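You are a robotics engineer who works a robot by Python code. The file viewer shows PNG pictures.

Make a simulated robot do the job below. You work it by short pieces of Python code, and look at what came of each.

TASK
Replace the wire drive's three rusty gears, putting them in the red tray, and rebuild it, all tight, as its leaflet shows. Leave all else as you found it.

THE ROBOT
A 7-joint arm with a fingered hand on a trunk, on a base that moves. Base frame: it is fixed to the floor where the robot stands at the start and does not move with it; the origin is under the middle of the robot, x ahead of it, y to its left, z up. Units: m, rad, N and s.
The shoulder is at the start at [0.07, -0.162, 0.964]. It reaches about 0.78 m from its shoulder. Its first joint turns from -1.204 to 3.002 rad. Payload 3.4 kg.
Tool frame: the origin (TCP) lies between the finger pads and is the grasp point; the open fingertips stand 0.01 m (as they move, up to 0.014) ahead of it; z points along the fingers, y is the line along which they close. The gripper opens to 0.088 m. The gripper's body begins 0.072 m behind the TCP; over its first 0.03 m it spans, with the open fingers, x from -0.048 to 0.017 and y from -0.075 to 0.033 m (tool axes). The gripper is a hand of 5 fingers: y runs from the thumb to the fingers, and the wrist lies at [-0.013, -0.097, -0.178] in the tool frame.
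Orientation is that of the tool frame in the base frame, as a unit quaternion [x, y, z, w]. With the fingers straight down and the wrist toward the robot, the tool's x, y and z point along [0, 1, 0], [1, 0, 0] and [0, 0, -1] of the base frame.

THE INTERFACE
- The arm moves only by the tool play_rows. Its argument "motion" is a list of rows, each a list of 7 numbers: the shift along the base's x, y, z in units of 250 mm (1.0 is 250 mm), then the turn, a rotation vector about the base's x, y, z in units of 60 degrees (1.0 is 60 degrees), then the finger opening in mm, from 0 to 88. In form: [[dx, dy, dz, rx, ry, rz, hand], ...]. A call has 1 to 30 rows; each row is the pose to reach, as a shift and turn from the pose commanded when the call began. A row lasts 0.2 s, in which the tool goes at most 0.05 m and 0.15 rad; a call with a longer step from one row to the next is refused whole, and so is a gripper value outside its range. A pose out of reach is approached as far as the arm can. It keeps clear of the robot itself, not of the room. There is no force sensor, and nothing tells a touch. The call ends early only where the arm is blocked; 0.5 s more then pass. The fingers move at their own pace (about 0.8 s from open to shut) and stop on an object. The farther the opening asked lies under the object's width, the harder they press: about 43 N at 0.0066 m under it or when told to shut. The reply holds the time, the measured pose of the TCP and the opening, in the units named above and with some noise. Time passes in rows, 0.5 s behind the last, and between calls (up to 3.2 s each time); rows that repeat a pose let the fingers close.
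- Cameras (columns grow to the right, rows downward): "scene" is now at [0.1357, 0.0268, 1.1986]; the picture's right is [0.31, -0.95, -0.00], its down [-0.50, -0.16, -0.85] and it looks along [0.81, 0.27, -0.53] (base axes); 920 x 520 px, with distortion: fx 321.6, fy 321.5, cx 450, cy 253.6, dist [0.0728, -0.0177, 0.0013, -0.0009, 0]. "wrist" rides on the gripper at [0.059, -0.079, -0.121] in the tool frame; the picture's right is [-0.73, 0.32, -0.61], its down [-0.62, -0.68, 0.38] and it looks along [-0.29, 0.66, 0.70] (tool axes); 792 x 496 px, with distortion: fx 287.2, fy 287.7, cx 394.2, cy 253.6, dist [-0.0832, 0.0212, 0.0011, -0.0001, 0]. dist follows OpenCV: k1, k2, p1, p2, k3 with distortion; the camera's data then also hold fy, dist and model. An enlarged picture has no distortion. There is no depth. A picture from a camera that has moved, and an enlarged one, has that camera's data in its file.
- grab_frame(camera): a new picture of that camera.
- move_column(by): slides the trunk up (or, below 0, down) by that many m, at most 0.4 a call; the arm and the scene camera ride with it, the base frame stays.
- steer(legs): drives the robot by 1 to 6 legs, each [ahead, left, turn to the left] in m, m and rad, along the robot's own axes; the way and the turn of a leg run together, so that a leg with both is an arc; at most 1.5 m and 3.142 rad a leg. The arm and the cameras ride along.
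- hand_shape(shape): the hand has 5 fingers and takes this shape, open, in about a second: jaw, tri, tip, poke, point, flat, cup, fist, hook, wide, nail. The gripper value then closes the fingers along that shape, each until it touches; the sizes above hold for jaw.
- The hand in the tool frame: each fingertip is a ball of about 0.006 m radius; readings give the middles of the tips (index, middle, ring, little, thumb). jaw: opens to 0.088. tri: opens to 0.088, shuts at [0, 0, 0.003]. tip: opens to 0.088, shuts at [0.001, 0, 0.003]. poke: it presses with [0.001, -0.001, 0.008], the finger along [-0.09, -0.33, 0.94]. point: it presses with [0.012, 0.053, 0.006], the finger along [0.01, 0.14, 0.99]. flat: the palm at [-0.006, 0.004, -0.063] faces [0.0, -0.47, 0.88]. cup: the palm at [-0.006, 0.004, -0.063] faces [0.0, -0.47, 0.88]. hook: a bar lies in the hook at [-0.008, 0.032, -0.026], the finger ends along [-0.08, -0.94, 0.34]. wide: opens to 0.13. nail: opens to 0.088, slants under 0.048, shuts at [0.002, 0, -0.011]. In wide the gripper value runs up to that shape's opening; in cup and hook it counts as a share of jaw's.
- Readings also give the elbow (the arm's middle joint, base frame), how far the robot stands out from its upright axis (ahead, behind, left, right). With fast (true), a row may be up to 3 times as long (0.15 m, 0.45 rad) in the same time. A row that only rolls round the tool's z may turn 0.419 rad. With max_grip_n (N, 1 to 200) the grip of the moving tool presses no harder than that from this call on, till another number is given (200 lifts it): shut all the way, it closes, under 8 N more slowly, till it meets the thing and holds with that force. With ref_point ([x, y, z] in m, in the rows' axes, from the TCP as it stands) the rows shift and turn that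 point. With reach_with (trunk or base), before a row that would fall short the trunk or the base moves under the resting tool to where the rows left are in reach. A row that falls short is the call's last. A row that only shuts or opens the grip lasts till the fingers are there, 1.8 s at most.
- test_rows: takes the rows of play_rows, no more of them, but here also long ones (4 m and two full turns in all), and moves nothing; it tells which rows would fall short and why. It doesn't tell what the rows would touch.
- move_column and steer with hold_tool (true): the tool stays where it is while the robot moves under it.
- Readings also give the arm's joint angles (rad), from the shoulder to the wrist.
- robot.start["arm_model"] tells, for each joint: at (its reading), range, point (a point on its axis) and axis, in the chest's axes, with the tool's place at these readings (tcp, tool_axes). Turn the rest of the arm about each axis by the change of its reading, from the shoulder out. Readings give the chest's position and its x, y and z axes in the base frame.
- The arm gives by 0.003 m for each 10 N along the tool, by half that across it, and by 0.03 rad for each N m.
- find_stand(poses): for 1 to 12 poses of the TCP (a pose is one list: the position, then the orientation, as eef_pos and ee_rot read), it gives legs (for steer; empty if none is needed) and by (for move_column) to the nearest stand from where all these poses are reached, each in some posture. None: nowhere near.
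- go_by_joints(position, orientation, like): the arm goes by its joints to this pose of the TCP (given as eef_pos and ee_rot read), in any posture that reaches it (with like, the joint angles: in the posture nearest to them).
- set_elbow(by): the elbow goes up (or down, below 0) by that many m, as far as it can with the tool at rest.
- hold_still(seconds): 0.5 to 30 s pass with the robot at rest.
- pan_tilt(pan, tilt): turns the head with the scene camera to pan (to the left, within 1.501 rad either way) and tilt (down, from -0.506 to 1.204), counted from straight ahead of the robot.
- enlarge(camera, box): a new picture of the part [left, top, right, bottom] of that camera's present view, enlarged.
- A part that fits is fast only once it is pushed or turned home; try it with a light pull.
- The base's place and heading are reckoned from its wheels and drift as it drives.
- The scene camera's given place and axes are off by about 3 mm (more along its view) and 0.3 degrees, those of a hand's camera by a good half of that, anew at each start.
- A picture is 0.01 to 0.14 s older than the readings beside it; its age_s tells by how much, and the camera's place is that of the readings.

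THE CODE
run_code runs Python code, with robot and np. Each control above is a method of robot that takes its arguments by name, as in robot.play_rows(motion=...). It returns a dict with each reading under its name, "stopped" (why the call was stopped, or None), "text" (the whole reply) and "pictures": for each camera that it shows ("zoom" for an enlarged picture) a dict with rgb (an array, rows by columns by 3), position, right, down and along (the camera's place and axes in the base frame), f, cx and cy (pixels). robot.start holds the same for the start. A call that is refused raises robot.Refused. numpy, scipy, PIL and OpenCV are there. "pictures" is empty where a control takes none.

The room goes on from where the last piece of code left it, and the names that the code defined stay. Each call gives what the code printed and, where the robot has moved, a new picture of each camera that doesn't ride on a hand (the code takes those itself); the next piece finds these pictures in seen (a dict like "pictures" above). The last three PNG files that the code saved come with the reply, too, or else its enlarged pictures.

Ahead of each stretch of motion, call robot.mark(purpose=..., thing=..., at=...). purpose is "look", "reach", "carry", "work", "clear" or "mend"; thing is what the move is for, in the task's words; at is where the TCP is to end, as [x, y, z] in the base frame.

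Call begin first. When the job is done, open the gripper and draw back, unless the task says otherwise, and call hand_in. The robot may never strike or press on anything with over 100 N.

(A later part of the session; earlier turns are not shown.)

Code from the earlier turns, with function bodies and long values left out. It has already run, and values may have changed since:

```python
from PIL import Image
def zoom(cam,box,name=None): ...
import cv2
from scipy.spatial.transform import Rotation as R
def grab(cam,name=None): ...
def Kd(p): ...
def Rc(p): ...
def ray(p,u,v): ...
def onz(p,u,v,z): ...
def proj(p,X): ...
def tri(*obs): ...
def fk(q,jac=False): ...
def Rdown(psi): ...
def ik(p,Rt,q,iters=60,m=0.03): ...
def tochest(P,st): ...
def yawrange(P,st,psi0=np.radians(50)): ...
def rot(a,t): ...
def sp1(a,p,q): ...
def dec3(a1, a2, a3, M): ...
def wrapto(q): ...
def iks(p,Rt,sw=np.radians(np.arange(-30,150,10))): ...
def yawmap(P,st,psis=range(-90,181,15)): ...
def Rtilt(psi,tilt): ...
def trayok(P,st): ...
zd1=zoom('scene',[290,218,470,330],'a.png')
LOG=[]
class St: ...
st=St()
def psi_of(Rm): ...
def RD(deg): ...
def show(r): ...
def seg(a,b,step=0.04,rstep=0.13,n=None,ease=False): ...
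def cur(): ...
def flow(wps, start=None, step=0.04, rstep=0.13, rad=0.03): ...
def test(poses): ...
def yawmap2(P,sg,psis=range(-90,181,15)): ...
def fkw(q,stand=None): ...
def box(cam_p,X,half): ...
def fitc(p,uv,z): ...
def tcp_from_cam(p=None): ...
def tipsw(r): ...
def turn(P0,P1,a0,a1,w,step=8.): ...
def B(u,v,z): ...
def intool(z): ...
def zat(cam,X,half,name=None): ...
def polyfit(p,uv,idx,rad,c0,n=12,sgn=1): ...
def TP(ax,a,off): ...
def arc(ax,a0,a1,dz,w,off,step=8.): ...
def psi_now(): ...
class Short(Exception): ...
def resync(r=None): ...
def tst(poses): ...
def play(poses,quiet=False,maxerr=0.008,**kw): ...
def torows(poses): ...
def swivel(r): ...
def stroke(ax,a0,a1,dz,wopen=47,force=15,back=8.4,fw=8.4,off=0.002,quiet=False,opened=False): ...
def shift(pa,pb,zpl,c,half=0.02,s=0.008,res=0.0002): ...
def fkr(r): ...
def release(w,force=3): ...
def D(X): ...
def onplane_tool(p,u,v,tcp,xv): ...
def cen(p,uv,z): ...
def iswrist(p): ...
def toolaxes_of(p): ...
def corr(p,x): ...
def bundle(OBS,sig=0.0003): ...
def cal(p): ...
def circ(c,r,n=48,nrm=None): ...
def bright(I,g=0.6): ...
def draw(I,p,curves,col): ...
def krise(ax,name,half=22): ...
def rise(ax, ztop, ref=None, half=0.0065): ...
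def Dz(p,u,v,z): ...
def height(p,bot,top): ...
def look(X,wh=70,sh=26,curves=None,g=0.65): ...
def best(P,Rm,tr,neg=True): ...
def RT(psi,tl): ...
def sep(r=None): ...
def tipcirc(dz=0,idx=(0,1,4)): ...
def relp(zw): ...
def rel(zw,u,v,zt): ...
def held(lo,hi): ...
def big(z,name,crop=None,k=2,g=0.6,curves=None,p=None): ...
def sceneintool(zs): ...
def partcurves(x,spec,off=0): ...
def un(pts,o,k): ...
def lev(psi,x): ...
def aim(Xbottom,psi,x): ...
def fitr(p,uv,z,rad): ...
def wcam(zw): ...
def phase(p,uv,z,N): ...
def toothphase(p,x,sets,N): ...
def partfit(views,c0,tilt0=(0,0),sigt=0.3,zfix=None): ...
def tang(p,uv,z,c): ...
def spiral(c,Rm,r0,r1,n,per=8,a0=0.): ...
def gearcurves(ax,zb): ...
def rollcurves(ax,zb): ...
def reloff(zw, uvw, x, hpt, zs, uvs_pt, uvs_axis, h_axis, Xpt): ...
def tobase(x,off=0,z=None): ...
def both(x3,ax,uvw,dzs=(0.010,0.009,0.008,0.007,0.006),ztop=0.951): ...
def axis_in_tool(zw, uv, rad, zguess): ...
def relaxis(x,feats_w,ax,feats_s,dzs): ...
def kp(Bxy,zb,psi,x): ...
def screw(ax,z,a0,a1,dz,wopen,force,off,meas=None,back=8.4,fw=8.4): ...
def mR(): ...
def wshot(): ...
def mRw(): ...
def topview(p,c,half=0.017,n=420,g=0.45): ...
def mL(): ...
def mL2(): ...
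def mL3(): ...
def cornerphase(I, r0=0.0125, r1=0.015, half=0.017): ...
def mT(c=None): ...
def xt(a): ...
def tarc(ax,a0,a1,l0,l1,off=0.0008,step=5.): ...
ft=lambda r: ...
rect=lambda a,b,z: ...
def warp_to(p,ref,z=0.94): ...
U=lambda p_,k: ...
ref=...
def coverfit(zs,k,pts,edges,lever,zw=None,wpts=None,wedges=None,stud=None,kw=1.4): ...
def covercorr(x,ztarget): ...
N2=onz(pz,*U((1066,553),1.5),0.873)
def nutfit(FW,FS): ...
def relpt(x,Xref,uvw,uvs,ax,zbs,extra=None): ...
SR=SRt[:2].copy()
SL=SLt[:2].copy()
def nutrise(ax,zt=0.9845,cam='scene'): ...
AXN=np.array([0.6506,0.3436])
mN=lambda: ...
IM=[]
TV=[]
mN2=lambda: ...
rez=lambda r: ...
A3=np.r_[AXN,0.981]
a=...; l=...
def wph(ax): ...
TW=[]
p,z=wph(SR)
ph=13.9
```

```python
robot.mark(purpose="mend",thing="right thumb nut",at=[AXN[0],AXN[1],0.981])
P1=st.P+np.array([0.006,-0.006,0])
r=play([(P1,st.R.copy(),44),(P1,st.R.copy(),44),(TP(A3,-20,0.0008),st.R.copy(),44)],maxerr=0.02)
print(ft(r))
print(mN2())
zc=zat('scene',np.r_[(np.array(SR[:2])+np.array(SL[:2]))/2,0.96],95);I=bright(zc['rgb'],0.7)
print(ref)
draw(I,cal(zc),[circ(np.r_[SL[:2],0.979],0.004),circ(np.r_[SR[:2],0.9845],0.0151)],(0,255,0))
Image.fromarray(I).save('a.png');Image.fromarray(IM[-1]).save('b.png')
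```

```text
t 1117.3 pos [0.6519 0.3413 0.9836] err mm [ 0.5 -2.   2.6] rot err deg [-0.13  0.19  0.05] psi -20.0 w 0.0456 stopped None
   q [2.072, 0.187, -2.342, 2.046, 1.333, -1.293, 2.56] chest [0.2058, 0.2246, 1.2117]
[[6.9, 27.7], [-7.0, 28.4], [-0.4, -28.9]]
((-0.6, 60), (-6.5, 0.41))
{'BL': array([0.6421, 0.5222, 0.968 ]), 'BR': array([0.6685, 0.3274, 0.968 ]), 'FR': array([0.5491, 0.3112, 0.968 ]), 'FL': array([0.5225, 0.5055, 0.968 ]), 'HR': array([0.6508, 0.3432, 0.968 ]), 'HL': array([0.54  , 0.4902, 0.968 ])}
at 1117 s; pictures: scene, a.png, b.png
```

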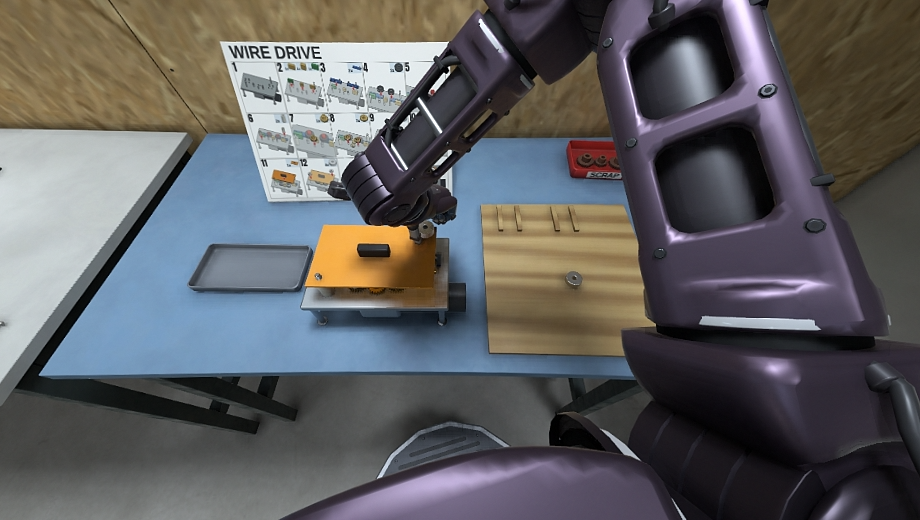

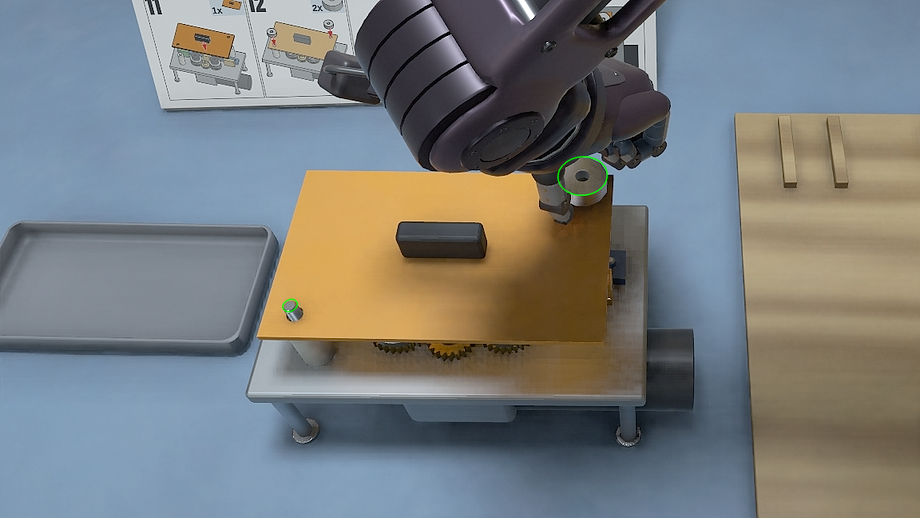

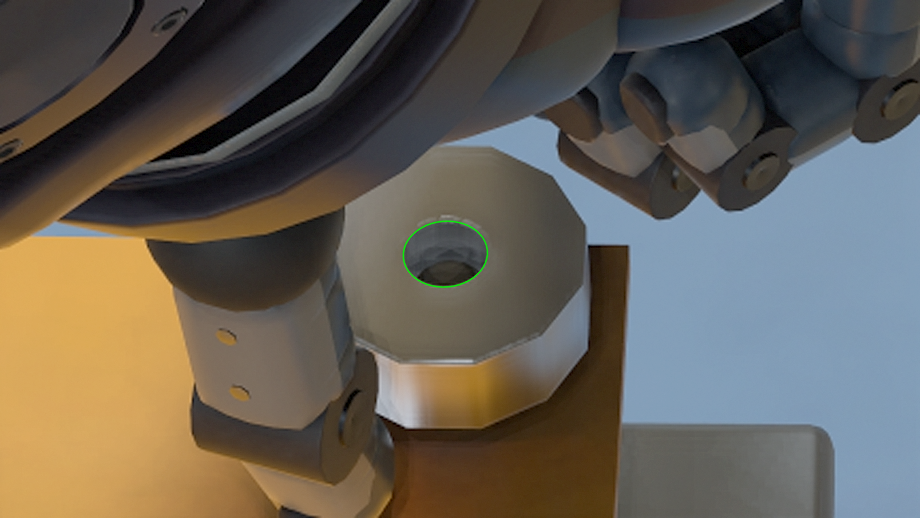

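```python
for i,(P,Rm,w,r) in enumerate(LOG):
    if r.get('shape')!='tri': continue
    e=np.degrees(R.from_matrix(R.from_quat(r['ee_rot']).as_matrix()@Rm.T).as_rotvec())
    t=np.array(r['fingertips'])*1e3
    if w==0 and (abs(t[4,0])>4.4 or abs(e[2])>0.42):
        ps=psi_of(Rm);d=(np.array(r['eef_pos'])-P)*1e3
        print(i,r['time'],np.round(P,4),round(ps,1),ft(r),'rez',round(e[2],2),'dx,dy tool',np.round((Rm.T@d)[:2],1))
```

```text
1 16.6 [0.6523 0.3432 0.982 ] -6.8 [[5.5, 15.2], [-9.2, 12.6], [4.6, -18.7]] rez -0.01 dx,dy tool [-0.2  0.2]
2 18.3 [0.6523 0.3432 0.9822] 38.2 [[9.6, 12.1], [-8.6, 13.0], [6.3, -16.5]] rez 0.21 dx,dy tool [1.7 0.9]
27 128.2 [0.5423 0.492  0.9831] 10.0 [[6.9, 30.3], [-8.1, 29.2], [-0.3, -30.0]] rez 77.25 dx,dy tool [ 0.2 -4. ]
28 131.6 [0.5383 0.4919 0.9841] 175.0 [[7.4, 13.5], [-7.4, 11.5], [-0.3, -21.4]] rez 22.25 dx,dy tool [0.1 1.6]
29 134.7 [0.5423 0.492  0.9836] 10.0 [[6.9, 28.8], [-6.7, 28.6], [0.3, -31.3]] rez 76.79 dx,dy tool [ 1.  -9.1]
30 138.1 [0.5383 0.4919 0.9846] 175.0 [[7.8, 9.6], [-6.2, 9.8], [4.3, -24.0]] rez 23.39 dx,dy tool [2.9 4.3]
31 141.5 [0.5423 0.492  0.9842] 10.0 [[7.2, 29.3], [-7.4, 29.0], [0.5, -30.1]] rez 76.22 dx,dy tool [  1.6 -11.6]
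32 144.9 [0.5383 0.4919 0.9852] 175.0 [[7.6, 5.0], [-7.4, 6.4], [13.3, -22.0]] rez 24.79 dx,dy tool [6.1 8.8]
33 148.3 [0.5423 0.492  0.9848] 10.0 [[7.9, 29.9], [-7.8, 29.4], [0.2, -30.1]] rez 74.84 dx,dy tool [  4.8 -17.2]
34 152.0 [0.5383 0.4919 0.9858] 175.0 [[6.8, 3.5], [-8.2, -3.4], [9.1, -2.5]] rez 27.02 dx,dy tool [ 1.5 18.2]
35 155.7 [0.5423 0.492  0.9854] 10.0 [[6.9, 29.4], [-7.4, 28.9], [-0.4, -30.2]] rez 74.04 dx,dy tool [  6.3 -22.1]
36 159.4 [0.5383 0.4919 0.9864] 175.0 [[7.0, 5.4], [-8.2, -6.0], [1.2, 1.0]] rez 27.59 dx,dy tool [-1.2 22.5]
37 162.6 [0.5423 0.492  0.9859] 10.0 [[7.8, 30.1], [-7.0, 28.8], [1.1, -29.5]] rez 72.89 dx,dy tool [  7.9 -26.2]
38 166.2 [0.5383 0.4919 0.9869] 175.0 [[7.8, 0.4], [-9.1, -2.8], [0.0, 1.9]] rez 30.0 dx,dy tool [-0.2 27.6]
39 169.5 [0.5423 0.492  0.9865] 10.0 [[7.3, 30.1], [-7.9, 29.4], [0.0, -30.0]] rez 72.08 dx,dy tool [  9.  -32.4]
40 173.3 [0.5383 0.4919 0.99  ] 175.0 [[6.7, 2.5], [-7.6, -5.7], [0.2, 6.0]] rez 32.99 dx,dy tool [ 1.  31.7]
43 186.1 [0.5383 0.492  0.9845] 170.0 [[8.7, 11.3], [-6.5, 11.1], [0.9, -22.1]] rez -0.46 dx,dy tool [1.1 4. ]
89 381.3 [0.5742 0.3812 0.9592] 160.0 [[9.1, 13.9], [-7.0, 13.3], [0.0, -19.6]] rez -0.52 dx,dy tool [-1.  1.]
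91 390.4 [0.5742 0.3812 0.9596] 160.0 [[6.2, 13.0], [-6.9, 13.8], [1.0, -17.8]] rez -0.52 dx,dy tool [0.6 1.1]
110 461.4 [0.5654 0.4468 0.9584] 160.0 [[8.0, 13.3], [-7.4, 12.7], [0.9, -19.2]] rez -0.52 dx,dy tool [-1.1  2.5]
171 629.9 [0.56   0.4103 0.9709] 98.2 [[7.4, 10.6], [-7.9, 8.6], [0.6, -11.4]] rez -0.52 dx,dy tool [-0.2  0.9]
172 631.8 [0.561  0.4113 0.9509] 98.2 [[7.4, 10.6], [-7.9, 8.6], [-0.4, -11.1]] rez -0.52 dx,dy tool [-1.1  0.9]
173 633.1 [0.561  0.4113 0.9372] 98.2 [[7.3, 10.3], [-7.9, 8.6], [0.7, -10.5]] rez -0.52 dx,dy tool [-1.5  0.3]
179 647.0 [0.5661 0.4447 0.9812] 103.7 [[7.1, 12.8], [-6.4, 11.3], [-0.1, -13.5]] rez -0.48 dx,dy tool [-2.2  0.5]
195 677.9 [0.5777 0.3793 0.9445] 102.0 [[7.8, 15.3], [-7.3, 8.9], [-0.6, -10.9]] rez -0.52 dx,dy tool [-1.3  0.1]
241 792.4 [0.5739 0.3817 0.9561] 160.0 [[8.0, 15.1], [-7.8, 13.7], [0.4, -18.1]] rez -0.46 dx,dy tool [-2.4 -0.3]
243 801.3 [0.5739 0.3817 0.9552] 160.0 [[7.9, 13.7], [-6.8, 15.3], [0.6, -18.1]] rez -0.52 dx,dy tool [-0.8 -0.9]
244 804.6 [0.5758 0.3821 0.9548] 45.0 [[6.6, 13.5], [-8.0, 13.1], [-2.3, -19.4]] rez -0.43 dx,dy tool [ 1.3 -0.3]
245 810.8 [0.5739 0.3817 0.9548] 160.0 [[8.1, 13.7], [-6.7, 13.5], [0.1, -19.1]] rez -0.52 dx,dy tool [-2.3  0.9]
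247 819.5 [0.5739 0.3817 0.9548] 160.0 [[8.2, 13.6], [-8.1, 14.5], [0.3, -17.7]] rez -0.52 dx,dy tool [-1.7  0.4]
251 829.4 [0.5739 0.3817 0.9545] 160.0 [[9.6, 15.0], [-7.3, 17.7], [-0.2, -18.5]] rez -0.52 dx,dy tool [-1.1  0.4]
252 831.1 [0.5746 0.3824 0.9543] 110.0 [[6.9, 14.5], [-8.4, 16.3], [-5.4, -15.1]] rez -0.3 dx,dy tool [-3.5  1.7]
253 832.1 [0.5749 0.3825 0.9546] 94.0 [[7.8, 14.1], [-5.0, 15.1], [-7.2, -13.1]] rez -0.22 dx,dy tool [-4.4  2.4]
255 838.6 [0.5748 0.3825 0.954 ] 98.0 [[9.1, 11.6], [-7.0, 12.6], [-6.5, -15.6]] rez 0.26 dx,dy tool [0.1 1. ]
256 839.5 [0.575  0.3825 0.954 ] 88.0 [[7.7, 10.9], [-7.0, 12.6], [-7.9, -16.7]] rez 0.28 dx,dy tool [0.7 1.3]
283 946.6 [0.5666 0.4478 0.9541] 45.0 [[8.0, 11.7], [-8.0, 7.2], [-12.1, -7.0]] rez -0.18 dx,dy tool [-4.9  3.9]
285 952.8 [0.5658 0.448  0.954 ] 103.0 [[8.0, 10.9], [-7.2, 13.2], [-9.5, -16.1]] rez 0.33 dx,dy tool [1.  1.8]
286 953.6 [0.566 0.448 0.954] 93.0 [[9.0, 10.3], [-7.6, 11.8], [-9.6, -14.4]] rez 0.09 dx,dy tool [-0.   1.3]
289 960.6 [0.5746 0.382  0.954 ] 116.0 [[9.3, 12.2], [-7.6, 14.4], [-10.9, -13.3]] rez 0.02 dx,dy tool [-0.4  0.2]
290 961.7 [0.5748 0.3821 0.954 ] 106.0 [[9.1, 11.7], [-7.6, 14.4], [-12.4, -12.3]] rez 0.44 dx,dy tool [0.1 0.5]
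291 962.6 [0.5769 0.3824 0.954 ] 98.0 [[9.9, 10.6], [-9.1, 13.3], [-12.0, -11.3]] rez 0.49 dx,dy tool [1.5 0.3]
292 963.3 [0.577 0.382 0.954] 88.0 [[9.0, 10.8], [-9.1, 13.3], [-14.0, -10.0]] rez 0.97 dx,dy tool [2.2 0.6]
295 969.5 [0.5677 0.4486 0.954 ] 108.0 [[9.1, 11.4], [-7.0, 12.3], [-6.7, -13.9]] rez 0.17 dx,dy tool [1.2 0.1]
296 970.5 [0.5684 0.4483 0.954 ] 96.0 [[8.6, 11.0], [-8.1, 11.4], [-10.1, -13.0]] rez 0.42 dx,dy tool [0.9 1.4]
297 971.3 [0.5701 0.4476 0.954 ] 84.0 [[8.6, 11.0], [-8.1, 11.4], [-12.0, -11.5]] rez 0.73 dx,dy tool [3.3 1.8]
328 1089.8 [0.6501 0.3438 0.9812] 160.0 [[8.2, 14.7], [-7.8, 17.8], [1.5, -17.8]] rez -0.46 dx,dy tool [1.2 0.5]
332 1096.1 [0.6511 0.3434 0.981 ] -20.0 [[8.0, 13.6], [-6.4, 16.1], [1.4, -18.3]] rez -0.46 dx,dy tool [0.6 0.9]
333 1103.4 [0.6499 0.3441 0.981 ] 145.0 [[7.6, 14.2], [-8.2, 15.5], [-3.0, -15.8]] rez -0.49 dx,dy tool [ 0.4 -2.1]
338 1108.6 [0.6509 0.3444 0.981 ] 70.0 [[8.4, 14.0], [-7.5, 15.4], [-4.9, -16.1]] rez -0.17 dx,dy tool [-0.1  0.6]
339 1109.7 [0.652  0.3436 0.981 ] 58.0 [[8.4, 14.0], [-6.8, 14.9], [-4.9, -16.1]] rez 0.09 dx,dy tool [0.7 0.8]
342 1112.9 [0.6517 0.3423 0.981 ] 13.0 [[8.0, 12.7], [-7.9, 14.0], [-6.2, -17.1]] rez 0.24 dx,dy tool [1.9 0.4]
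343 1114.1 [0.6513 0.3421 0.981 ] -3.5 [[7.8, 14.2], [-7.8, -0.4], [-6.9, -8.1]] rez -0.71 dx,dy tool [-7.2  1. ]
344 1115.4 [0.6508 0.3419 0.981 ] -20.0 [[8.4, 4.8], [-7.7, 5.0], [-6.0, 3.7]] rez -1.03 dx,dy tool [-4.9 10.8]
at 1117 s; pictures: none, as the robot has not moved
```

```python
robot.mark(purpose="work",thing="right thumb nut",at=[AXN[0],AXN[1],0.981])
IM=[];TV=[];TW=[]
r=screw(AXN,0.981,98,88,0,44,43,0.0008,meas=lambda:(mN2(),ft(st.last)),fw=5.)
dt=lambda r:np.round((st.R.T@(np.array(r['eef_pos'])-st.P))[:2]*1e3,1)
a=88;l=0
print(a,ft(r),rez(r),dt(r),mN2(),wph(SR)[0])
Image.fromarray(np.hstack(TV[-4:])).save('a.png');Image.fromarray(TW[-1]).save('b.png')
```

```text
t 1123.9 err [ 2.8 -4.7  1.3] [ 1.3 -4.3  0.9] span 29.8 30.5 psi 88.3 swivel 113 chest 1.2085 meas (((-0.6, 45), (-7.5, 0.39)), [[8.3, 19.5], [-10.3, 16.2], [2.6, -11.9]])
88 [[10.1, 19.3], [-8.6, 16.5], [-1.4, -12.6]] [-0.22  0.35  0.28] [-1.4 -4.3] ((-0.6, 44), (-7.8, 0.42)) (-8.3, 0.34)
at 1124 s; pictures: scene, a.png, b.png
```

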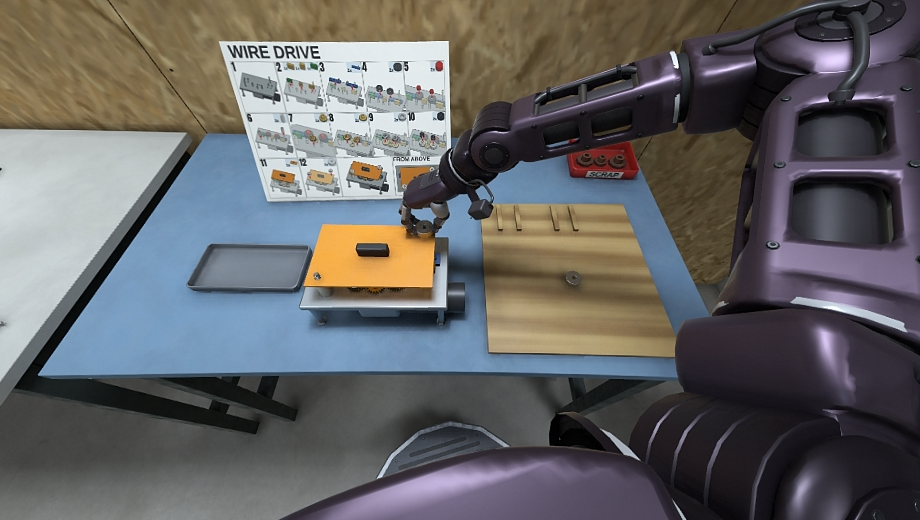

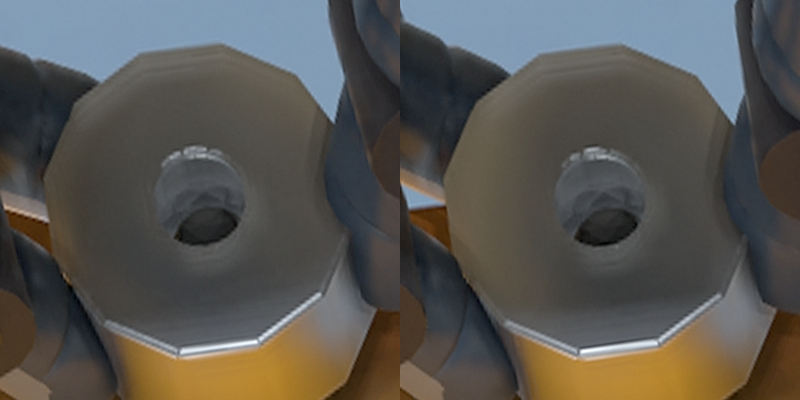

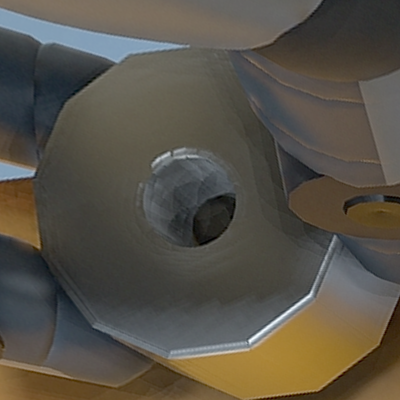

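```python
for l1,o in ((0.0010,-0.0005),(0.002,-0.001)):
    r=play(tarc(A3,a,a-9,l,l1,o,4.5),quiet=True);a-=9;l=l1
    print(a,ft(r),rez(r),dt(r),mN2(),wph(SR)[0])
    if ft(r)[2][0]<-7.5 or rez(r)[2]>0.6 or dt(r)[0]<-2.5: break
Image.fromarray(np.hstack(TV[-4:])).save('a.png');Image.fromarray(np.hstack(TW[-3:])).save('b.png')
```

```text
79 [[10.5, 17.6], [-8.8, 19.0], [-5.0, -12.2]] [0.03 0.34 0.09] [ 1.4 -2.8] ((-0.6, 44), (-8.1, 0.41)) (-7.5, 0.27)
70 [[8.0, 18.2], [-6.2, 17.5], [-3.9, -12.6]] [-0.05  0.36  0.3 ] [-1.7 -1. ] ((-0.6, 48), (-8.1, 0.41)) (-7.6, 0.51)
at 1126 s; pictures: scene, a.png, b.png
```

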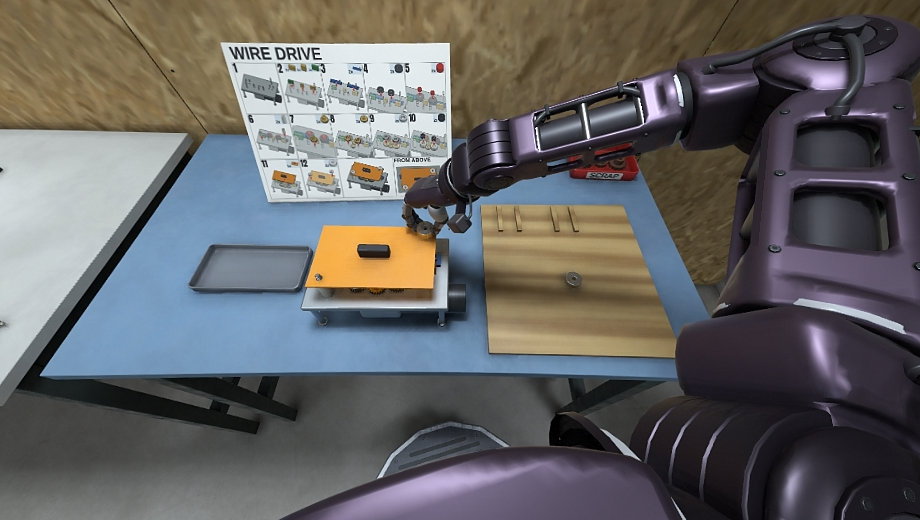

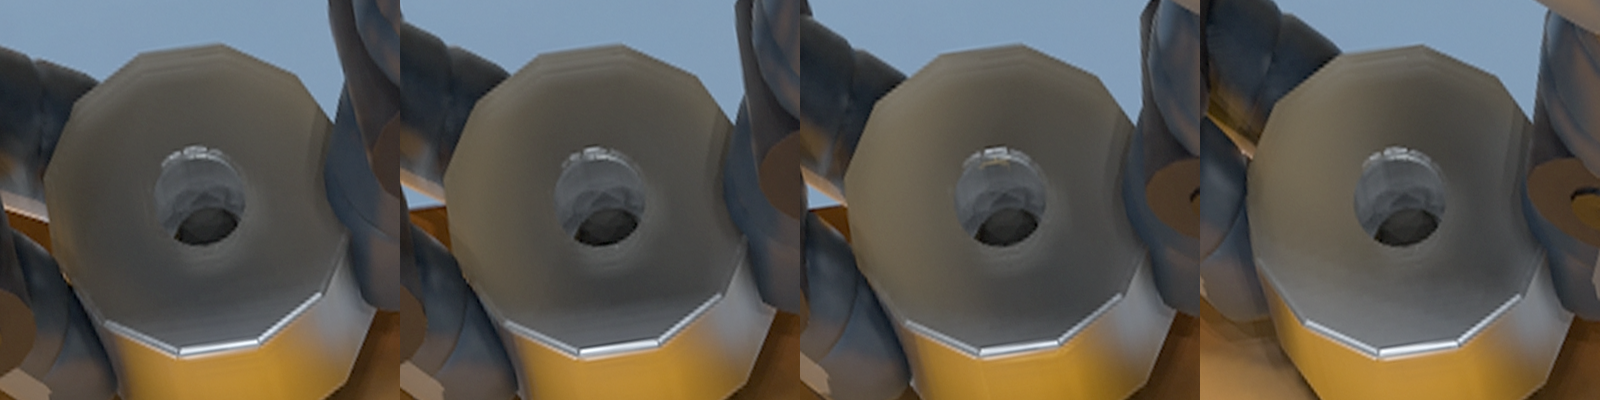

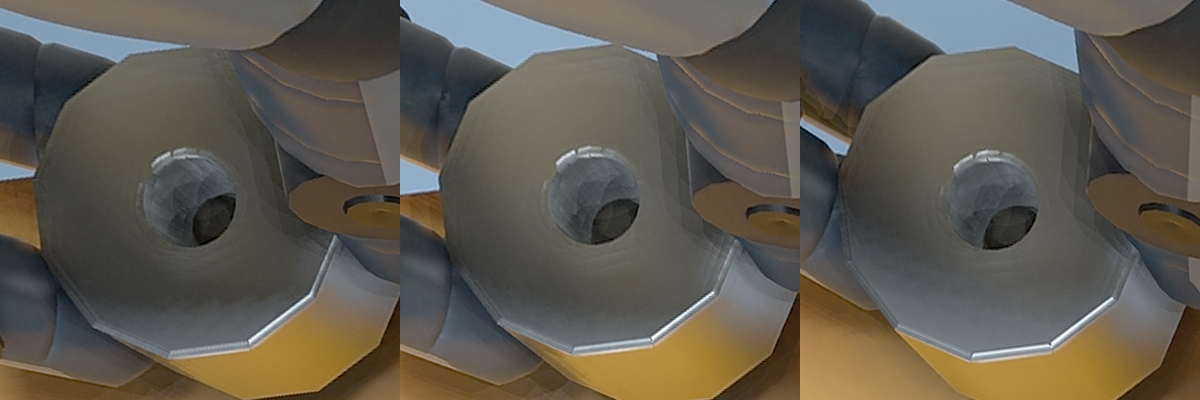

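```python
def pl(rng):
  for i in rng:
    P,Rm,w,r=LOG[i]
    e=np.degrees(R.from_matrix(R.from_quat(r['ee_rot']).as_matrix()@Rm.T).as_rotvec());d=(np.array(r['eef_pos'])-P)*1e3
    print(i,r['time'],r['shape'],np.round(P,4),round(psi_of(Rm),1),w,ft(r),'tz',np.round(np.array(r['fingertips'])[[0,1,4],2]*1e3,1),'rez',round(e[2],2),'d',np.round((Rm.T@d),1))
pl(range(0,6));print();pl(range(22,28));print();pl(range(76,86));print();pl(range(283,300));print();pl(range(len(LOG)-5,len(LOG)))
for k in range(4):
    p,Rt=tcp_from_cam();print(np.round((st.R.T@(p-st.P))*1e3,2),np.round(np.degrees(R.from_matrix(Rt@st.R.T).as_rotvec()),2))
```

```text
0 14.5 tri [0.6533 0.344  0.9815] -6.8 44.0 [[6.9, 23.1], [-7.3, 24.0], [0.8, -20.8]] tz [3.7 2.2 2. ] rez -0.09 d [ 2.4 -0.7  1. ]
1 16.6 tri [0.6523 0.3432 0.982 ] -6.8 0 [[5.5, 15.2], [-9.2, 12.6], [4.6, -18.7]] tz [3.6 1.8 2.2] rez -0.01 d [-0.2  0.2 -0.1]
2 18.3 tri [0.6523 0.3432 0.9822] 38.2 0 [[9.6, 12.1], [-8.6, 13.0], [6.3, -16.5]] tz [3.1 2.4 2.1] rez 0.21 d [1.7 0.9 0.1]
3 21.5 tri [0.6523 0.3432 0.9828] 143.2 0 [[7.5, 14.5], [-6.9, 16.2], [-0.1, -18.3]] tz [3.1 3.9 2.3] rez -0.12 d [ 1.4  2.8 -1.6]
4 27.3 tri [0.6523 0.3432 0.9828] 0.0 0 [[7.4, 14.8], [-7.9, 15.1], [0.9, -18.8]] tz [3.5 2.6 2.1] rez -0.16 d [ 1.2  0.2 -1.1]
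5 31.4 tri [0.6523 0.3432 0.984 ] 143.2 0 [[7.4, 14.8], [-7.7, 15.8], [-0.6, -17.2]] tz [3.5 4.1 1.9] rez 0.19 d [ 0.2  1.9 -0.4]

22 112.5 tri [0.725  0.2082 0.8675] 90.0 46 [[6.8, 29.1], [-6.5, 27.1], [0.4, -27.9]] tz [3.9 3.2 2.3] rez -0.11 d [-0.9  1.2 -1.3]
23 116.2 tri [0.5407 0.4913 1.0093] 18.0 47.0 [[6.8, 29.3], [-7.3, 28.6], [-0.3, -29.6]] tz [2.6 2.7 1.9] rez 0.14 d [ 0.   1.6 -1. ]
24 117.3 tri [0.5432 0.4906 0.9825] 3.0 44.0 [[7.5, 27.7], [-7.6, 28.1], [-0.5, -28.9]] tz [3.1 3.5 2.6] rez -0.08 d [-0.1  0.4  1.5]
25 119.6 tri [0.5432 0.4906 0.9825] 3.0 0 [[6.3, 12.0], [-11.9, 9.8], [1.4, -22.0]] tz [3.5 3.2 2.2] rez 0.08 d [2.2 0.4 0.6]
26 124.7 tri [0.5392 0.4904 0.9833] -177.0 0 [[4.0, 12.9], [-5.8, 11.4], [-1.3, -20.1]] tz [4.2 3.1 2.6] rez 0.24 d [-2.   2.5  0.3]
27 128.2 tri [0.5423 0.492  0.9831] 10.0 0 [[6.9, 30.3], [-8.1, 29.2], [-0.3, -30.0]] tz [2.7 3.5 3.3] rez 77.25 d [ 0.2 -4.   0.3]

76 325.0 tri [0.5761 0.3816 0.9554] 45.0 0 [[7.4, 12.3], [-8.0, 13.1], [-0.3, -20.2]] tz [2.7 2.8 2.1] rez -0.28 d [ 2.1  0.3 -0.5]
77 328.3 tri [0.5742 0.3812 0.9562] 160.0 0 [[8.0, 12.5], [-7.7, 11.8], [1.1, -19.9]] tz [3.8 3.  1.7] rez 0.05 d [-0.2  2.4 -0.6]
78 333.7 tri [0.5761 0.3816 0.9558] 45.0 0 [[8.4, 13.0], [-6.8, 13.5], [1.0, -20.2]] tz [2.9 4.1 1.8] rez 0.08 d [ 2.1  2.2 -1.2]
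79 337.0 tri [0.5742 0.3812 0.9566] 160.0 0 [[8.6, 12.1], [-7.9, 13.0], [0.2, -18.8]] tz [2.9 2.6 1.9] rez -0.2 d [0.6 1.8 0. ]
80 342.7 tri [0.5761 0.3816 0.9562] 45.0 0 [[7.5, 12.9], [-6.7, 13.6], [0.1, -20.9]] tz [2.4 3.5 1.8] rez -0.18 d [ 1.9  1.6 -0.5]
81 346.0 tri [0.5742 0.3812 0.957 ] 160.0 0 [[7.9, 13.6], [-8.6, 12.6], [-0.2, -18.6]] tz [2.6 3.2 1.9] rez -0.2 d [-0.9  3.4  0.4]
82 351.4 tri [0.5761 0.3816 0.9568] 45.0 0 [[7.2, 13.4], [-7.4, 15.1], [-0.2, -18.6]] tz [2.7 3.1 1.9] rez 0.08 d [2.1 0.1 0.5]
83 354.6 tri [0.5742 0.3812 0.958 ] 160.0 0 [[7.7, 12.7], [-6.1, 13.6], [1.1, -17.9]] tz [3.3 3.7 2.5] rez -0.2 d [0.4 1.1 0.7]
84 360.2 tri [0.5761 0.3816 0.9572] 45.0 0 [[6.6, 13.2], [-8.2, 13.7], [-1.0, -18.9]] tz [2.7 3.3 2.9] rez -0.18 d [1.1 0.5 0.9]
85 363.4 tri [0.5742 0.3812 0.9584] 160.0 0 [[7.3, 14.7], [-6.7, 12.5], [0.0, -19.2]] tz [2.2 3.  2.5] rez 0.21 d [-1.5  1.5  0.1]

283 946.6 tri [0.5666 0.4478 0.9541] 45.0 0 [[8.0, 11.7], [-8.0, 7.2], [-12.1, -7.0]] tz [ 3.4  2.1 -1.8] rez -0.18 d [-4.9  3.9 -0.8]
284 951.2 tri [0.5655 0.4478 0.954 ] 133.0 0 [[7.6, 13.8], [-7.2, 13.2], [-0.3, -18.3]] tz [3.4 2.4 1.2] rez -0.08 d [-1.8 -0.6 -0.2]
285 952.8 tri [0.5658 0.448  0.954 ] 103.0 0 [[8.0, 10.9], [-7.2, 13.2], [-9.5, -16.1]] tz [1.8 2.4 1. ] rez 0.33 d [ 1.   1.8 -0.7]
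286 953.6 tri [0.566 0.448 0.954] 93.0 0 [[9.0, 10.3], [-7.6, 11.8], [-9.6, -14.4]] tz [2.1 3.6 0.1] rez 0.09 d [-0.   1.3 -0.4]
287 955.2 tri [0.566 0.448 0.954] 93.0 38 [[7.4, 25.0], [-7.0, 24.8], [0.2, -26.2]] tz [2.5 3.2 1.8] rez -0.25 d [ 0.   1.1 -0.9]
288 958.9 tri [0.5744 0.3818 0.954 ] 142.0 0 [[8.7, 14.8], [-7.4, 15.0], [-0.2, -14.7]] tz [3.1 1.9 2.7] rez -0.3 d [-2.6 -1.5 -0.4]
289 960.6 tri [0.5746 0.382  0.954 ] 116.0 0 [[9.3, 12.2], [-7.6, 14.4], [-10.9, -13.3]] tz [ 2.1  2.1 -0.3] rez 0.02 d [-0.4  0.2 -0.7]
290 961.7 tri [0.5748 0.3821 0.954 ] 106.0 0 [[9.1, 11.7], [-7.6, 14.4], [-12.4, -12.3]] tz [2.  2.1 0.1] rez 0.44 d [ 0.1  0.5 -0.7]
291 962.6 tri [0.5769 0.3824 0.954 ] 98.0 0 [[9.9, 10.6], [-9.1, 13.3], [-12.0, -11.3]] tz [ 1.9  2.6 -0.8] rez 0.49 d [ 1.5  0.3 -0.4]
292 963.3 tri [0.577 0.382 0.954] 88.0 0 [[9.0, 10.8], [-9.1, 13.3], [-14.0, -10.0]] tz [ 1.9  2.6 -1.2] rez 0.97 d [ 2.2  0.6 -0.3]
293 965.1 tri [0.5749 0.3821 0.954 ] 100.0 38 [[8.1, 25.5], [-7.4, 25.7], [0.0, -26.2]] tz [2.8 3.6 3.5] rez -0.24 d [ 0.2  1.2 -1.3]
294 968.0 tri [0.5655 0.4478 0.954 ] 133.0 0 [[8.5, 16.0], [-7.0, 12.3], [-0.2, -14.6]] tz [3.2 2.5 2.1] rez -0.29 d [-3.2 -1.3  0.6]
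295 969.5 tri [0.5677 0.4486 0.954 ] 108.0 0 [[9.1, 11.4], [-7.0, 12.3], [-6.7, -13.9]] tz [2.3 2.5 0.4] rez 0.17 d [ 1.2  0.1 -0.7]
296 970.5 tri [0.5684 0.4483 0.954 ] 96.0 0 [[8.6, 11.0], [-8.1, 11.4], [-10.1, -13.0]] tz [2.  2.8 0.2] rez 0.42 d [ 0.9  1.4 -0.4]
297 971.3 tri [0.5701 0.4476 0.954 ] 84.0 0 [[8.6, 11.0], [-8.1, 11.4], [-12.0, -11.5]] tz [ 2.   2.8 -1.5] rez 0.73 d [3.3 1.8 0.1]
298 973.2 tri [0.5659 0.448  0.954 ] 98.0 38 [[8.0, 24.6], [-7.3, 24.7], [-0.3, -25.5]] tz [3.4 2.4 1.8] rez 0.02 d [-1.4 -0.5 -1.4]
299 976.6 tri [0.5953 0.1645 0.901 ] 97.3 32.0 [[7.3, 22.0], [-6.4, 22.5], [0.3, -22.5]] tz [2.5 3.9 2.2] rez 0.13 d [ 1.3 -0.4 -3.5]

345 1117.3 tri [0.6514 0.3433 0.981 ] -20.0 44 [[6.9, 27.7], [-7.0, 28.4], [-0.4, -28.9]] tz [3.2 3.3 2.9] rez 0.05 d [-1.7  1.2 -2.6]
346 1123.0 tri [0.6505 0.3444 0.981 ] 98.0 0 [[8.3, 19.5], [-10.3, 16.2], [2.6, -11.9]] tz [2.5 1.8 2.1] rez -0.09 d [-2.1 -5.  -1.3]
347 1123.9 tri [0.6506 0.3444 0.981 ] 88.0 0 [[10.1, 19.3], [-8.6, 16.5], [-1.4, -12.6]] tz [3.3 1.8 2.2] rez 0.28 d [-1.4 -4.3 -0.9]
348 1124.7 tri [0.6515 0.3429 0.981 ] 79.0 0 [[10.5, 17.6], [-8.8, 19.0], [-5.0, -12.2]] tz [2.9 2.1 1. ] rez 0.09 d [ 1.4 -2.8 -0.8]
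349 1125.6 tri [0.6521 0.342  0.981 ] 70.0 0 [[8.0, 18.2], [-6.2, 17.5], [-3.9, -12.6]] tz [3.7 2.3 1.3] rez 0.3 d [-1.7 -1.  -0.6]
[-0.71 -1.07 -1.  ] [-0.09  0.15  0.53]
[-0.71 -1.07 -1.  ] [-0.09  0.15  0.53]
[-0.71 -1.07 -1.  ] [-0.09  0.15  0.53]
[-0.71 -1.07 -1.  ] [-0.09  0.15  0.53]
at 1126 s; pictures: none, as the robot has not moved
```

```python
def cerr():
    p,Rt=tcp_from_cam();return np.round((st.R.T@(p-st.P))*1e3,1),round(float(np.degrees(R.from_matrix(Rt@st.R.T).as_rotvec())[2]),2)
ps=tarc(A3,70,68,0.002,0.002,-0.0035,4.)+tarc(A3,68,60,0.002,0.0028,-0.004,4.)
r=play(ps,quiet=True);a=60;l=0.0028
print(a,ft(r),rez(r),dt(r),cerr(),mN2(),wph(SR)[0])
Image.fromarray(np.hstack(TW[-3:])).save('b.png')
```

```text
t 1126.7 pos [0.6582 0.3313 0.9809] err mm [ 7.2 -7.4 -0.1] rot err deg [-0.11  0.03 -0.74] psi 59.3 w 0.0153 stopped None
   q [1.772, 0.824, -2.021, 2.161, 0.962, -0.799, 0.977] chest [0.208, 0.2209, 1.2123]
Traceback (most recent call last):
  File "code242", line 4, in <module>
    r=play(ps,quiet=True);a=60;l=0.0028
  File "code41", line 18, in play
    show(r);raise Short('large error')
            ^^^^^^^^^^^^^^^^^^^^^^^^^^
Short: large error
at 1127 s; pictures: scene
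```

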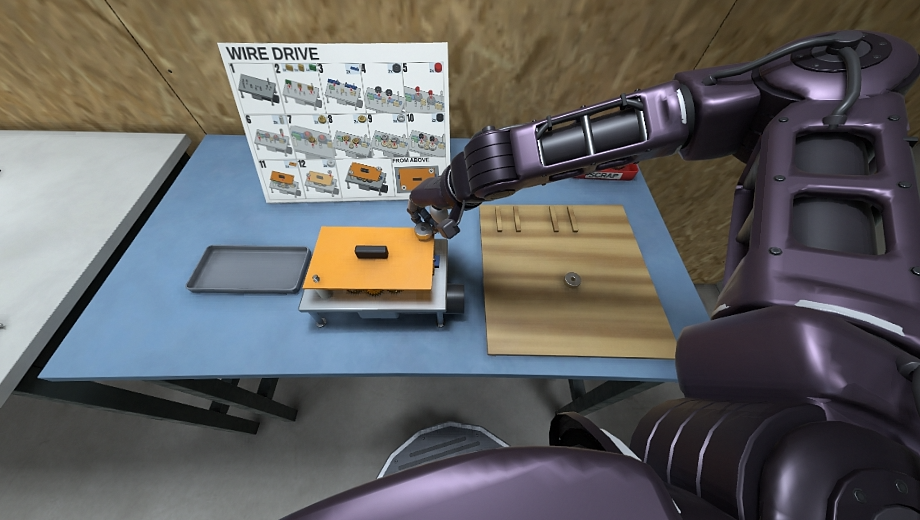

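```python
print(ft(st.last),mN2())
robot.mark(purpose="clear",thing="right thumb nut",at=[0.655,0.335,1.02])
P1=st.P+np.array([0.005,-0.004,0])
r=play([(P1,st.R.copy(),46),(P1,st.R.copy(),46),(np.r_[0.6525,0.341,0.994],RD(62),46),(np.r_[0.6525,0.339,1.012],RD(66),46)],maxerr=0.02)
print(ft(r),mN2(),wph(SR)[0])
Image.fromarray(np.hstack(TV[-3:])).save('a.png');Image.fromarray(IM[-1]).save('b.png')
```

```text
[[4.9, 21.5], [-8.7, -1.5], [1.0, -5.1]] ((-1.0, 39), (-7.8, 0.43))
t 1128.8 pos [0.6532 0.3388 1.0115] err mm [ 0.7 -0.2 -0.5] rot err deg [-0.06  0.25 -0.35] psi 65.7 w 0.0472 stopped None
   q [1.901, 0.817, -2.054, 2.14, 1.18, -0.726, 0.773] chest [0.2055, 0.2231, 1.2081]
[[6.7, 29.1], [-7.2, 28.9], [-0.7, -30.4]] ((-0.8, 56), (-7.1, 0.54)) (-7.5, 0.35)
at 1129 s; pictures: scene, a.png, b.png
```

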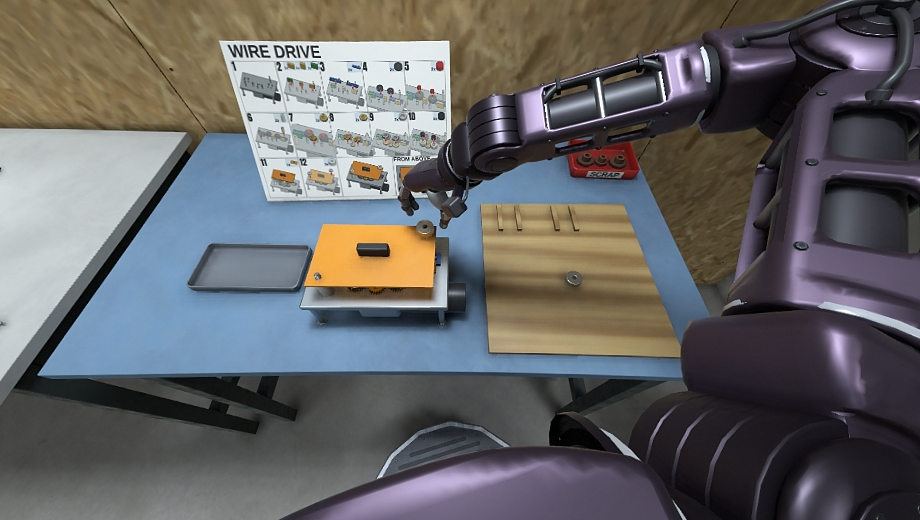

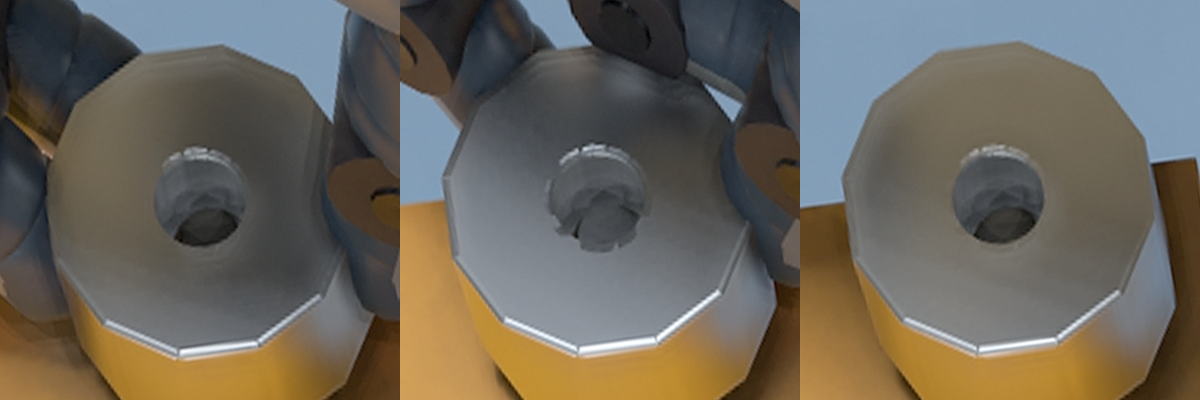

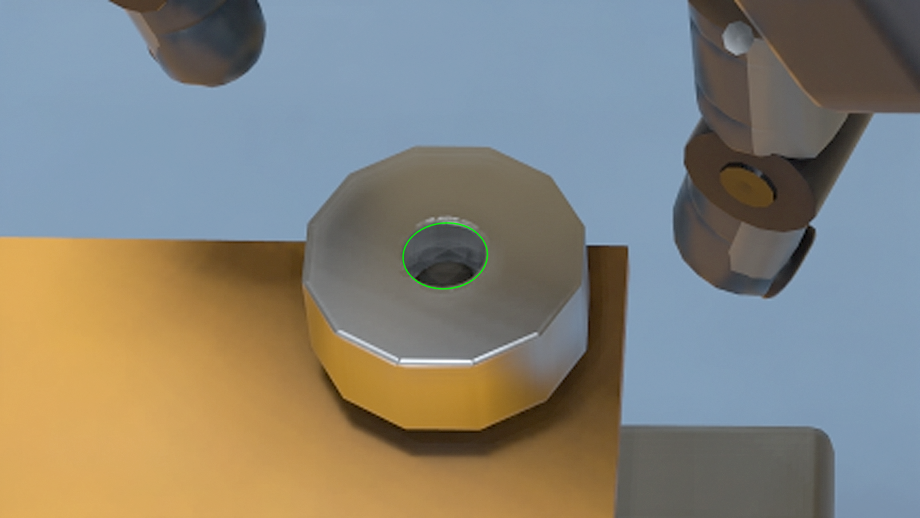

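```python
c=[]
for k,v in list(globals().items()):
    if isinstance(v,dict) and 'rgb' in v and 'position' in v:
        try:
            uv=proj(v,np.r_[SR[:2],0.9845]);H,W_=v['rgb'].shape[:2]
            if 0<uv[0]<W_ and 0<uv[1]<H: c.append((k,round(v['f']),np.round(v['position'],3).tolist()))
        except Exception as e: pass
for x in c: print(x)
z=zat('scene',np.r_[N2[:2],0.873],14);I=bright(z['rgb'],0.7);draw(I,cal(z),[circ(np.r_[N2[:2],0.873],0.0151),circ(np.r_[N2[:2],0.873],0.0044)],(0,255,0))
T=topview(z,np.r_[N2[:2],0.873],half=0.019,n=400,g=0.7);print(cornerphase(T,0.0135,0.0165,0.019))
Image.fromarray(I).save('a.png')
pl(range(299,318))
```

```text
('z', 1162, [0.578, 0.399, 1.099])
('S0', 322, [0.136, 0.027, 1.199])
('zs', 5189, [0.323, 0.253, 1.406])
('zw', 1267, [0.707, 0.261, 1.106])
('zw2', 1512, [0.562, 0.393, 1.207])
('zd', 1336, [0.136, 0.027, 1.199])
('S1', 322, [0.322, 0.253, 1.413])
('W1', 287, [0.462, 0.426, 1.431])
('zd1', 1491, [0.322, 0.253, 1.413])
('zw1', 740, [0.462, 0.426, 1.431])
('W2', 287, [0.562, 0.393, 1.207])
('zf', 613, [0.562, 0.393, 1.207])
('zg1', 1159, [0.554, 0.341, 1.103])
('zd2', 1491, [0.322, 0.254, 1.412])
('zg2', 1159, [0.706, 0.262, 1.104])
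('zn2', 5189, [0.321, 0.252, 1.414])
('zn3', 5189, [0.321, 0.254, 1.417])
('zfree', 1159, [0.705, 0.263, 1.11])
('zn4', 5189, [0.323, 0.252, 1.414])
('zd3', 1491, [0.323, 0.251, 1.411])
('Sn', 322, [0.323, 0.251, 1.411])
('zsR', 5189, [0.323, 0.254, 1.406])
('zdC', 1491, [0.322, 0.251, 1.408])
('zc', 884, [0.322, 0.253, 1.41])
('zcG', 439, [0.51, 0.466, 1.103])
('WcG', 287, [0.51, 0.466, 1.103])
('zcU', 439, [0.509, 0.464, 1.127])
('zc2', 439, [0.546, 0.081, 0.996])
('zdO', 1853, [0.322, 0.252, 1.404])
('SO', 322, [0.322, 0.252, 1.404])
('pW', 287, [0.478, 0.367, 1.077])
('zD0', 1392, [0.323, 0.252, 1.41])
('zN', 1604, [0.322, 0.252, 1.404])
('pr', 1491, [0.32, 0.25, 1.407])
('zE2', 1488, [0.323, 0.252, 1.406])
('pe', 1488, [0.32, 0.251, 1.404])
(0.3, 0.46)
299 976.6 tri [0.5953 0.1645 0.901 ] 97.3 32.0 [[7.3, 22.0], [-6.4, 22.5], [0.3, -22.5]] tz [2.5 3.9 2.2] rez 0.13 d [ 1.3 -0.4 -3.5]
300 977.6 tri [0.5965 0.1657 0.8735] 97.3 28 [[6.9, 20.8], [-7.5, 19.1], [-0.1, -20.0]] tz [3.3 2.7 2.9] rez 0.13 d [-1.4  0.4 -2.6]
301 979.0 tri [0.5965 0.1657 0.8735] 97.3 0 [[7.5, 11.2], [-7.2, 11.3], [-0.5, -11.1]] tz [2.8 3.3 2.3] rez 0.24 d [ 0.4  1.5 -1.2]
302 984.5 tri [0.596  0.4178 1.005 ] 8.2 0 [[6.6, 10.2], [-8.1, 11.2], [-1.1, -10.4]] tz [3.  4.  1.7] rez 0.15 d [-0.1  2.5 -0.3]
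303 985.8 tri [0.5941 0.4177 1.001 ] 6.6 0.0 [[6.6, 10.2], [-6.1, 10.6], [0.4, -10.9]] tz [3.  4.  1.6] rez -0.33 d [-0.3  1.2 -1.5]
304 986.7 tri [0.5952 0.4159 0.9954] 6.4 0 [[6.6, 10.2], [-6.1, 10.6], [-0.3, -10.0]] tz [3.  4.  1.4] rez 0.04 d [ 0.1  1.4 -1.9]
305 987.9 tri [0.5952 0.4159 0.9875] 6.4 0.0 [[5.9, 9.9], [-6.1, 10.6], [-0.3, -10.0]] tz [3.1 4.  1.4] rez -0.04 d [ 0.8  1.5 -1.5]
306 989.0 tri [0.5952 0.4159 0.979 ] 6.4 0.0 [[5.9, 9.9], [-6.1, 10.6], [-0.3, -10.0]] tz [3.1 4.  1.4] rez 0.04 d [ 0.2  0.4 -3.7]
307 989.6 tri [0.5952 0.4154 0.9768] 6.4 0 [[7.0, 9.6], [-3.9, 10.3], [1.4, -10.0]] tz [1.7 3.5 2.5] rez -0.05 d [-0.2 -0.5 -4.3]
308 990.3 tri [0.5952 0.4156 0.9805] 6.4 0 [[8.0, 11.8], [-7.6, 10.8], [1.5, -11.3]] tz [2.9 4.1 3.2] rez 0.04 d [ 0.1  0.6 -1.8]
309 991.9 tri [0.5952 0.4156 0.9805] 6.4 28 [[8.2, 20.1], [-7.7, 20.2], [0.0, -20.5]] tz [3.  3.8 3.9] rez 0.04 d [ 0.2  0.9 -2.2]
310 995.0 tri [0.7245 0.2132 0.892 ] 76.9 46.0 [[7.7, 29.5], [-7.7, 28.8], [0.8, -29.5]] tz [2.8 3.5 2.8] rez -0.23 d [-0.8  0.5 -2.4]
311 996.3 tri [0.7227 0.2139 0.8685] 76.9 44 [[7.5, 27.6], [-7.9, 27.8], [0.8, -29.5]] tz [3.2 3.1 2.8] rez -0.34 d [ 0.2 -1.  -1.1]
312 998.1 tri [0.723  0.2141 0.8692] 76.9 0 [[8.4, 17.2], [-8.0, 16.5], [-0.3, -18.5]] tz [4.3 2.2 3.7] rez -0.34 d [ 0.5 -1.2 -0.9]
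313 1001.6 tri [0.6506 0.3437 0.999 ] 160.0 0 [[6.2, 16.1], [-7.9, 16.2], [-0.3, -18.5]] tz [3.1 4.3 3.7] rez -0.2 d [-0.7 -1.9 -1.9]
314 1003.2 tri [0.6498 0.3444 0.9832] 160.0 0 [[6.2, 16.1], [-8.3, 15.8], [-0.7, -18.0]] tz [3.1 3.4 2.3] rez -0.36 d [-0.6 -0.8 -2.6]
315 1008.2 tri [0.65   0.3438 0.9821] -20.0 0 [[8.2, 17.0], [-8.6, 15.3], [0.5, -17.9]] tz [3.3 2.9 2. ] rez -0.2 d [-2.2 -0.9 -2.4]
316 1015.7 tri [0.6501 0.3438 0.9845] 160.0 0 [[8.4, 15.6], [-7.9, 16.3], [0.2, -19.1]] tz [3.3 2.5 2. ] rez -0.27 d [ 0.3 -0.4  0. ]
317 1020.5 tri [0.6511 0.3434 0.983 ] -20.0 0 [[7.3, 16.1], [-7.9, 16.3], [-1.3, -17.9]] tz [3.  2.5 1.8] rez -0.2 d [-0.2 -0.2 -1.3]
at 1129 s; pictures: a.png
```

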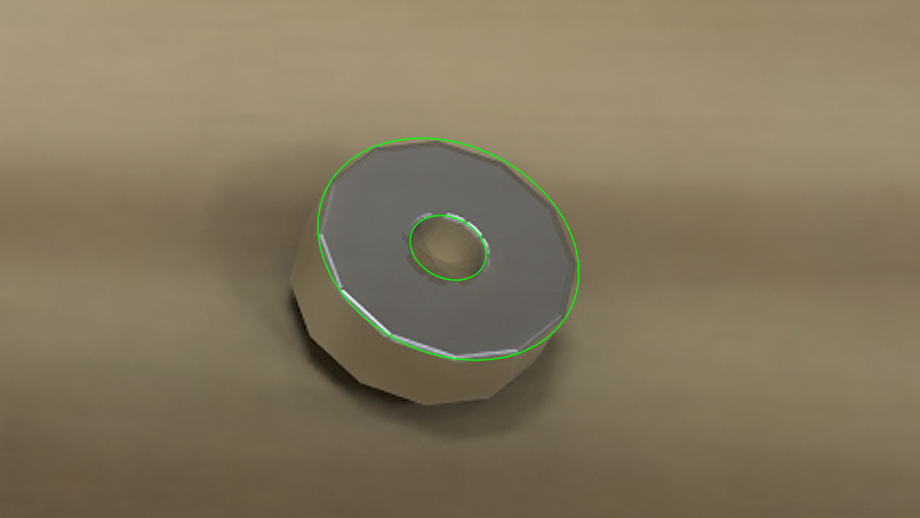

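```python
def front(p,c,half=0.03,n=600,g=0.7):
    # vertical plane through the stud facing the camera
    o=np.array(p['position']);d=np.array(c[:2])-o[:2];d/=np.linalg.norm(d);rt=np.array([d[1],-d[0],0])
    a=np.linspace(-half,half,n);U_,V_=np.meshgrid(a,a[::-1]);P=np.array(c)+U_.reshape(-1,1)*rt+V_.reshape(-1,1)*np.array([0,0,1.])
    uv=proj(cal(p),P).astype(np.float32).reshape(n,n,2)
    return cv2.remap(bright(p['rgb'],g),uv[...,0],uv[...,1],cv2.INTER_CUBIC)
zn=zat('scene',np.r_[SR[:2],0.975],50)
A=front(zd1,np.r_[SR[:2],0.978],0.04);B=front(zn,np.r_[SR[:2],0.978],0.04)
I=np.hstack([A,B]).copy()
for y in range(0,600,75): cv2.line(I,(0,y),(1199,y),(0,255,0),1)
Image.fromarray(I).save('a.png')
N2=np.array(N2[:2])
wps=[(np.r_[0.654,0.25,1.015],RD(70),46),(np.r_[N2+[0,0.012],0.925],RD(75),46),(np.r_[N2,0.892],RD(75),46)]
ps=flow(wps,step=0.04,rad=0.04);print(len(ps),tst(ps))
```

```text
8 (True, 'every row is in reach')
at 1129 s; pictures: scene, a.png
```

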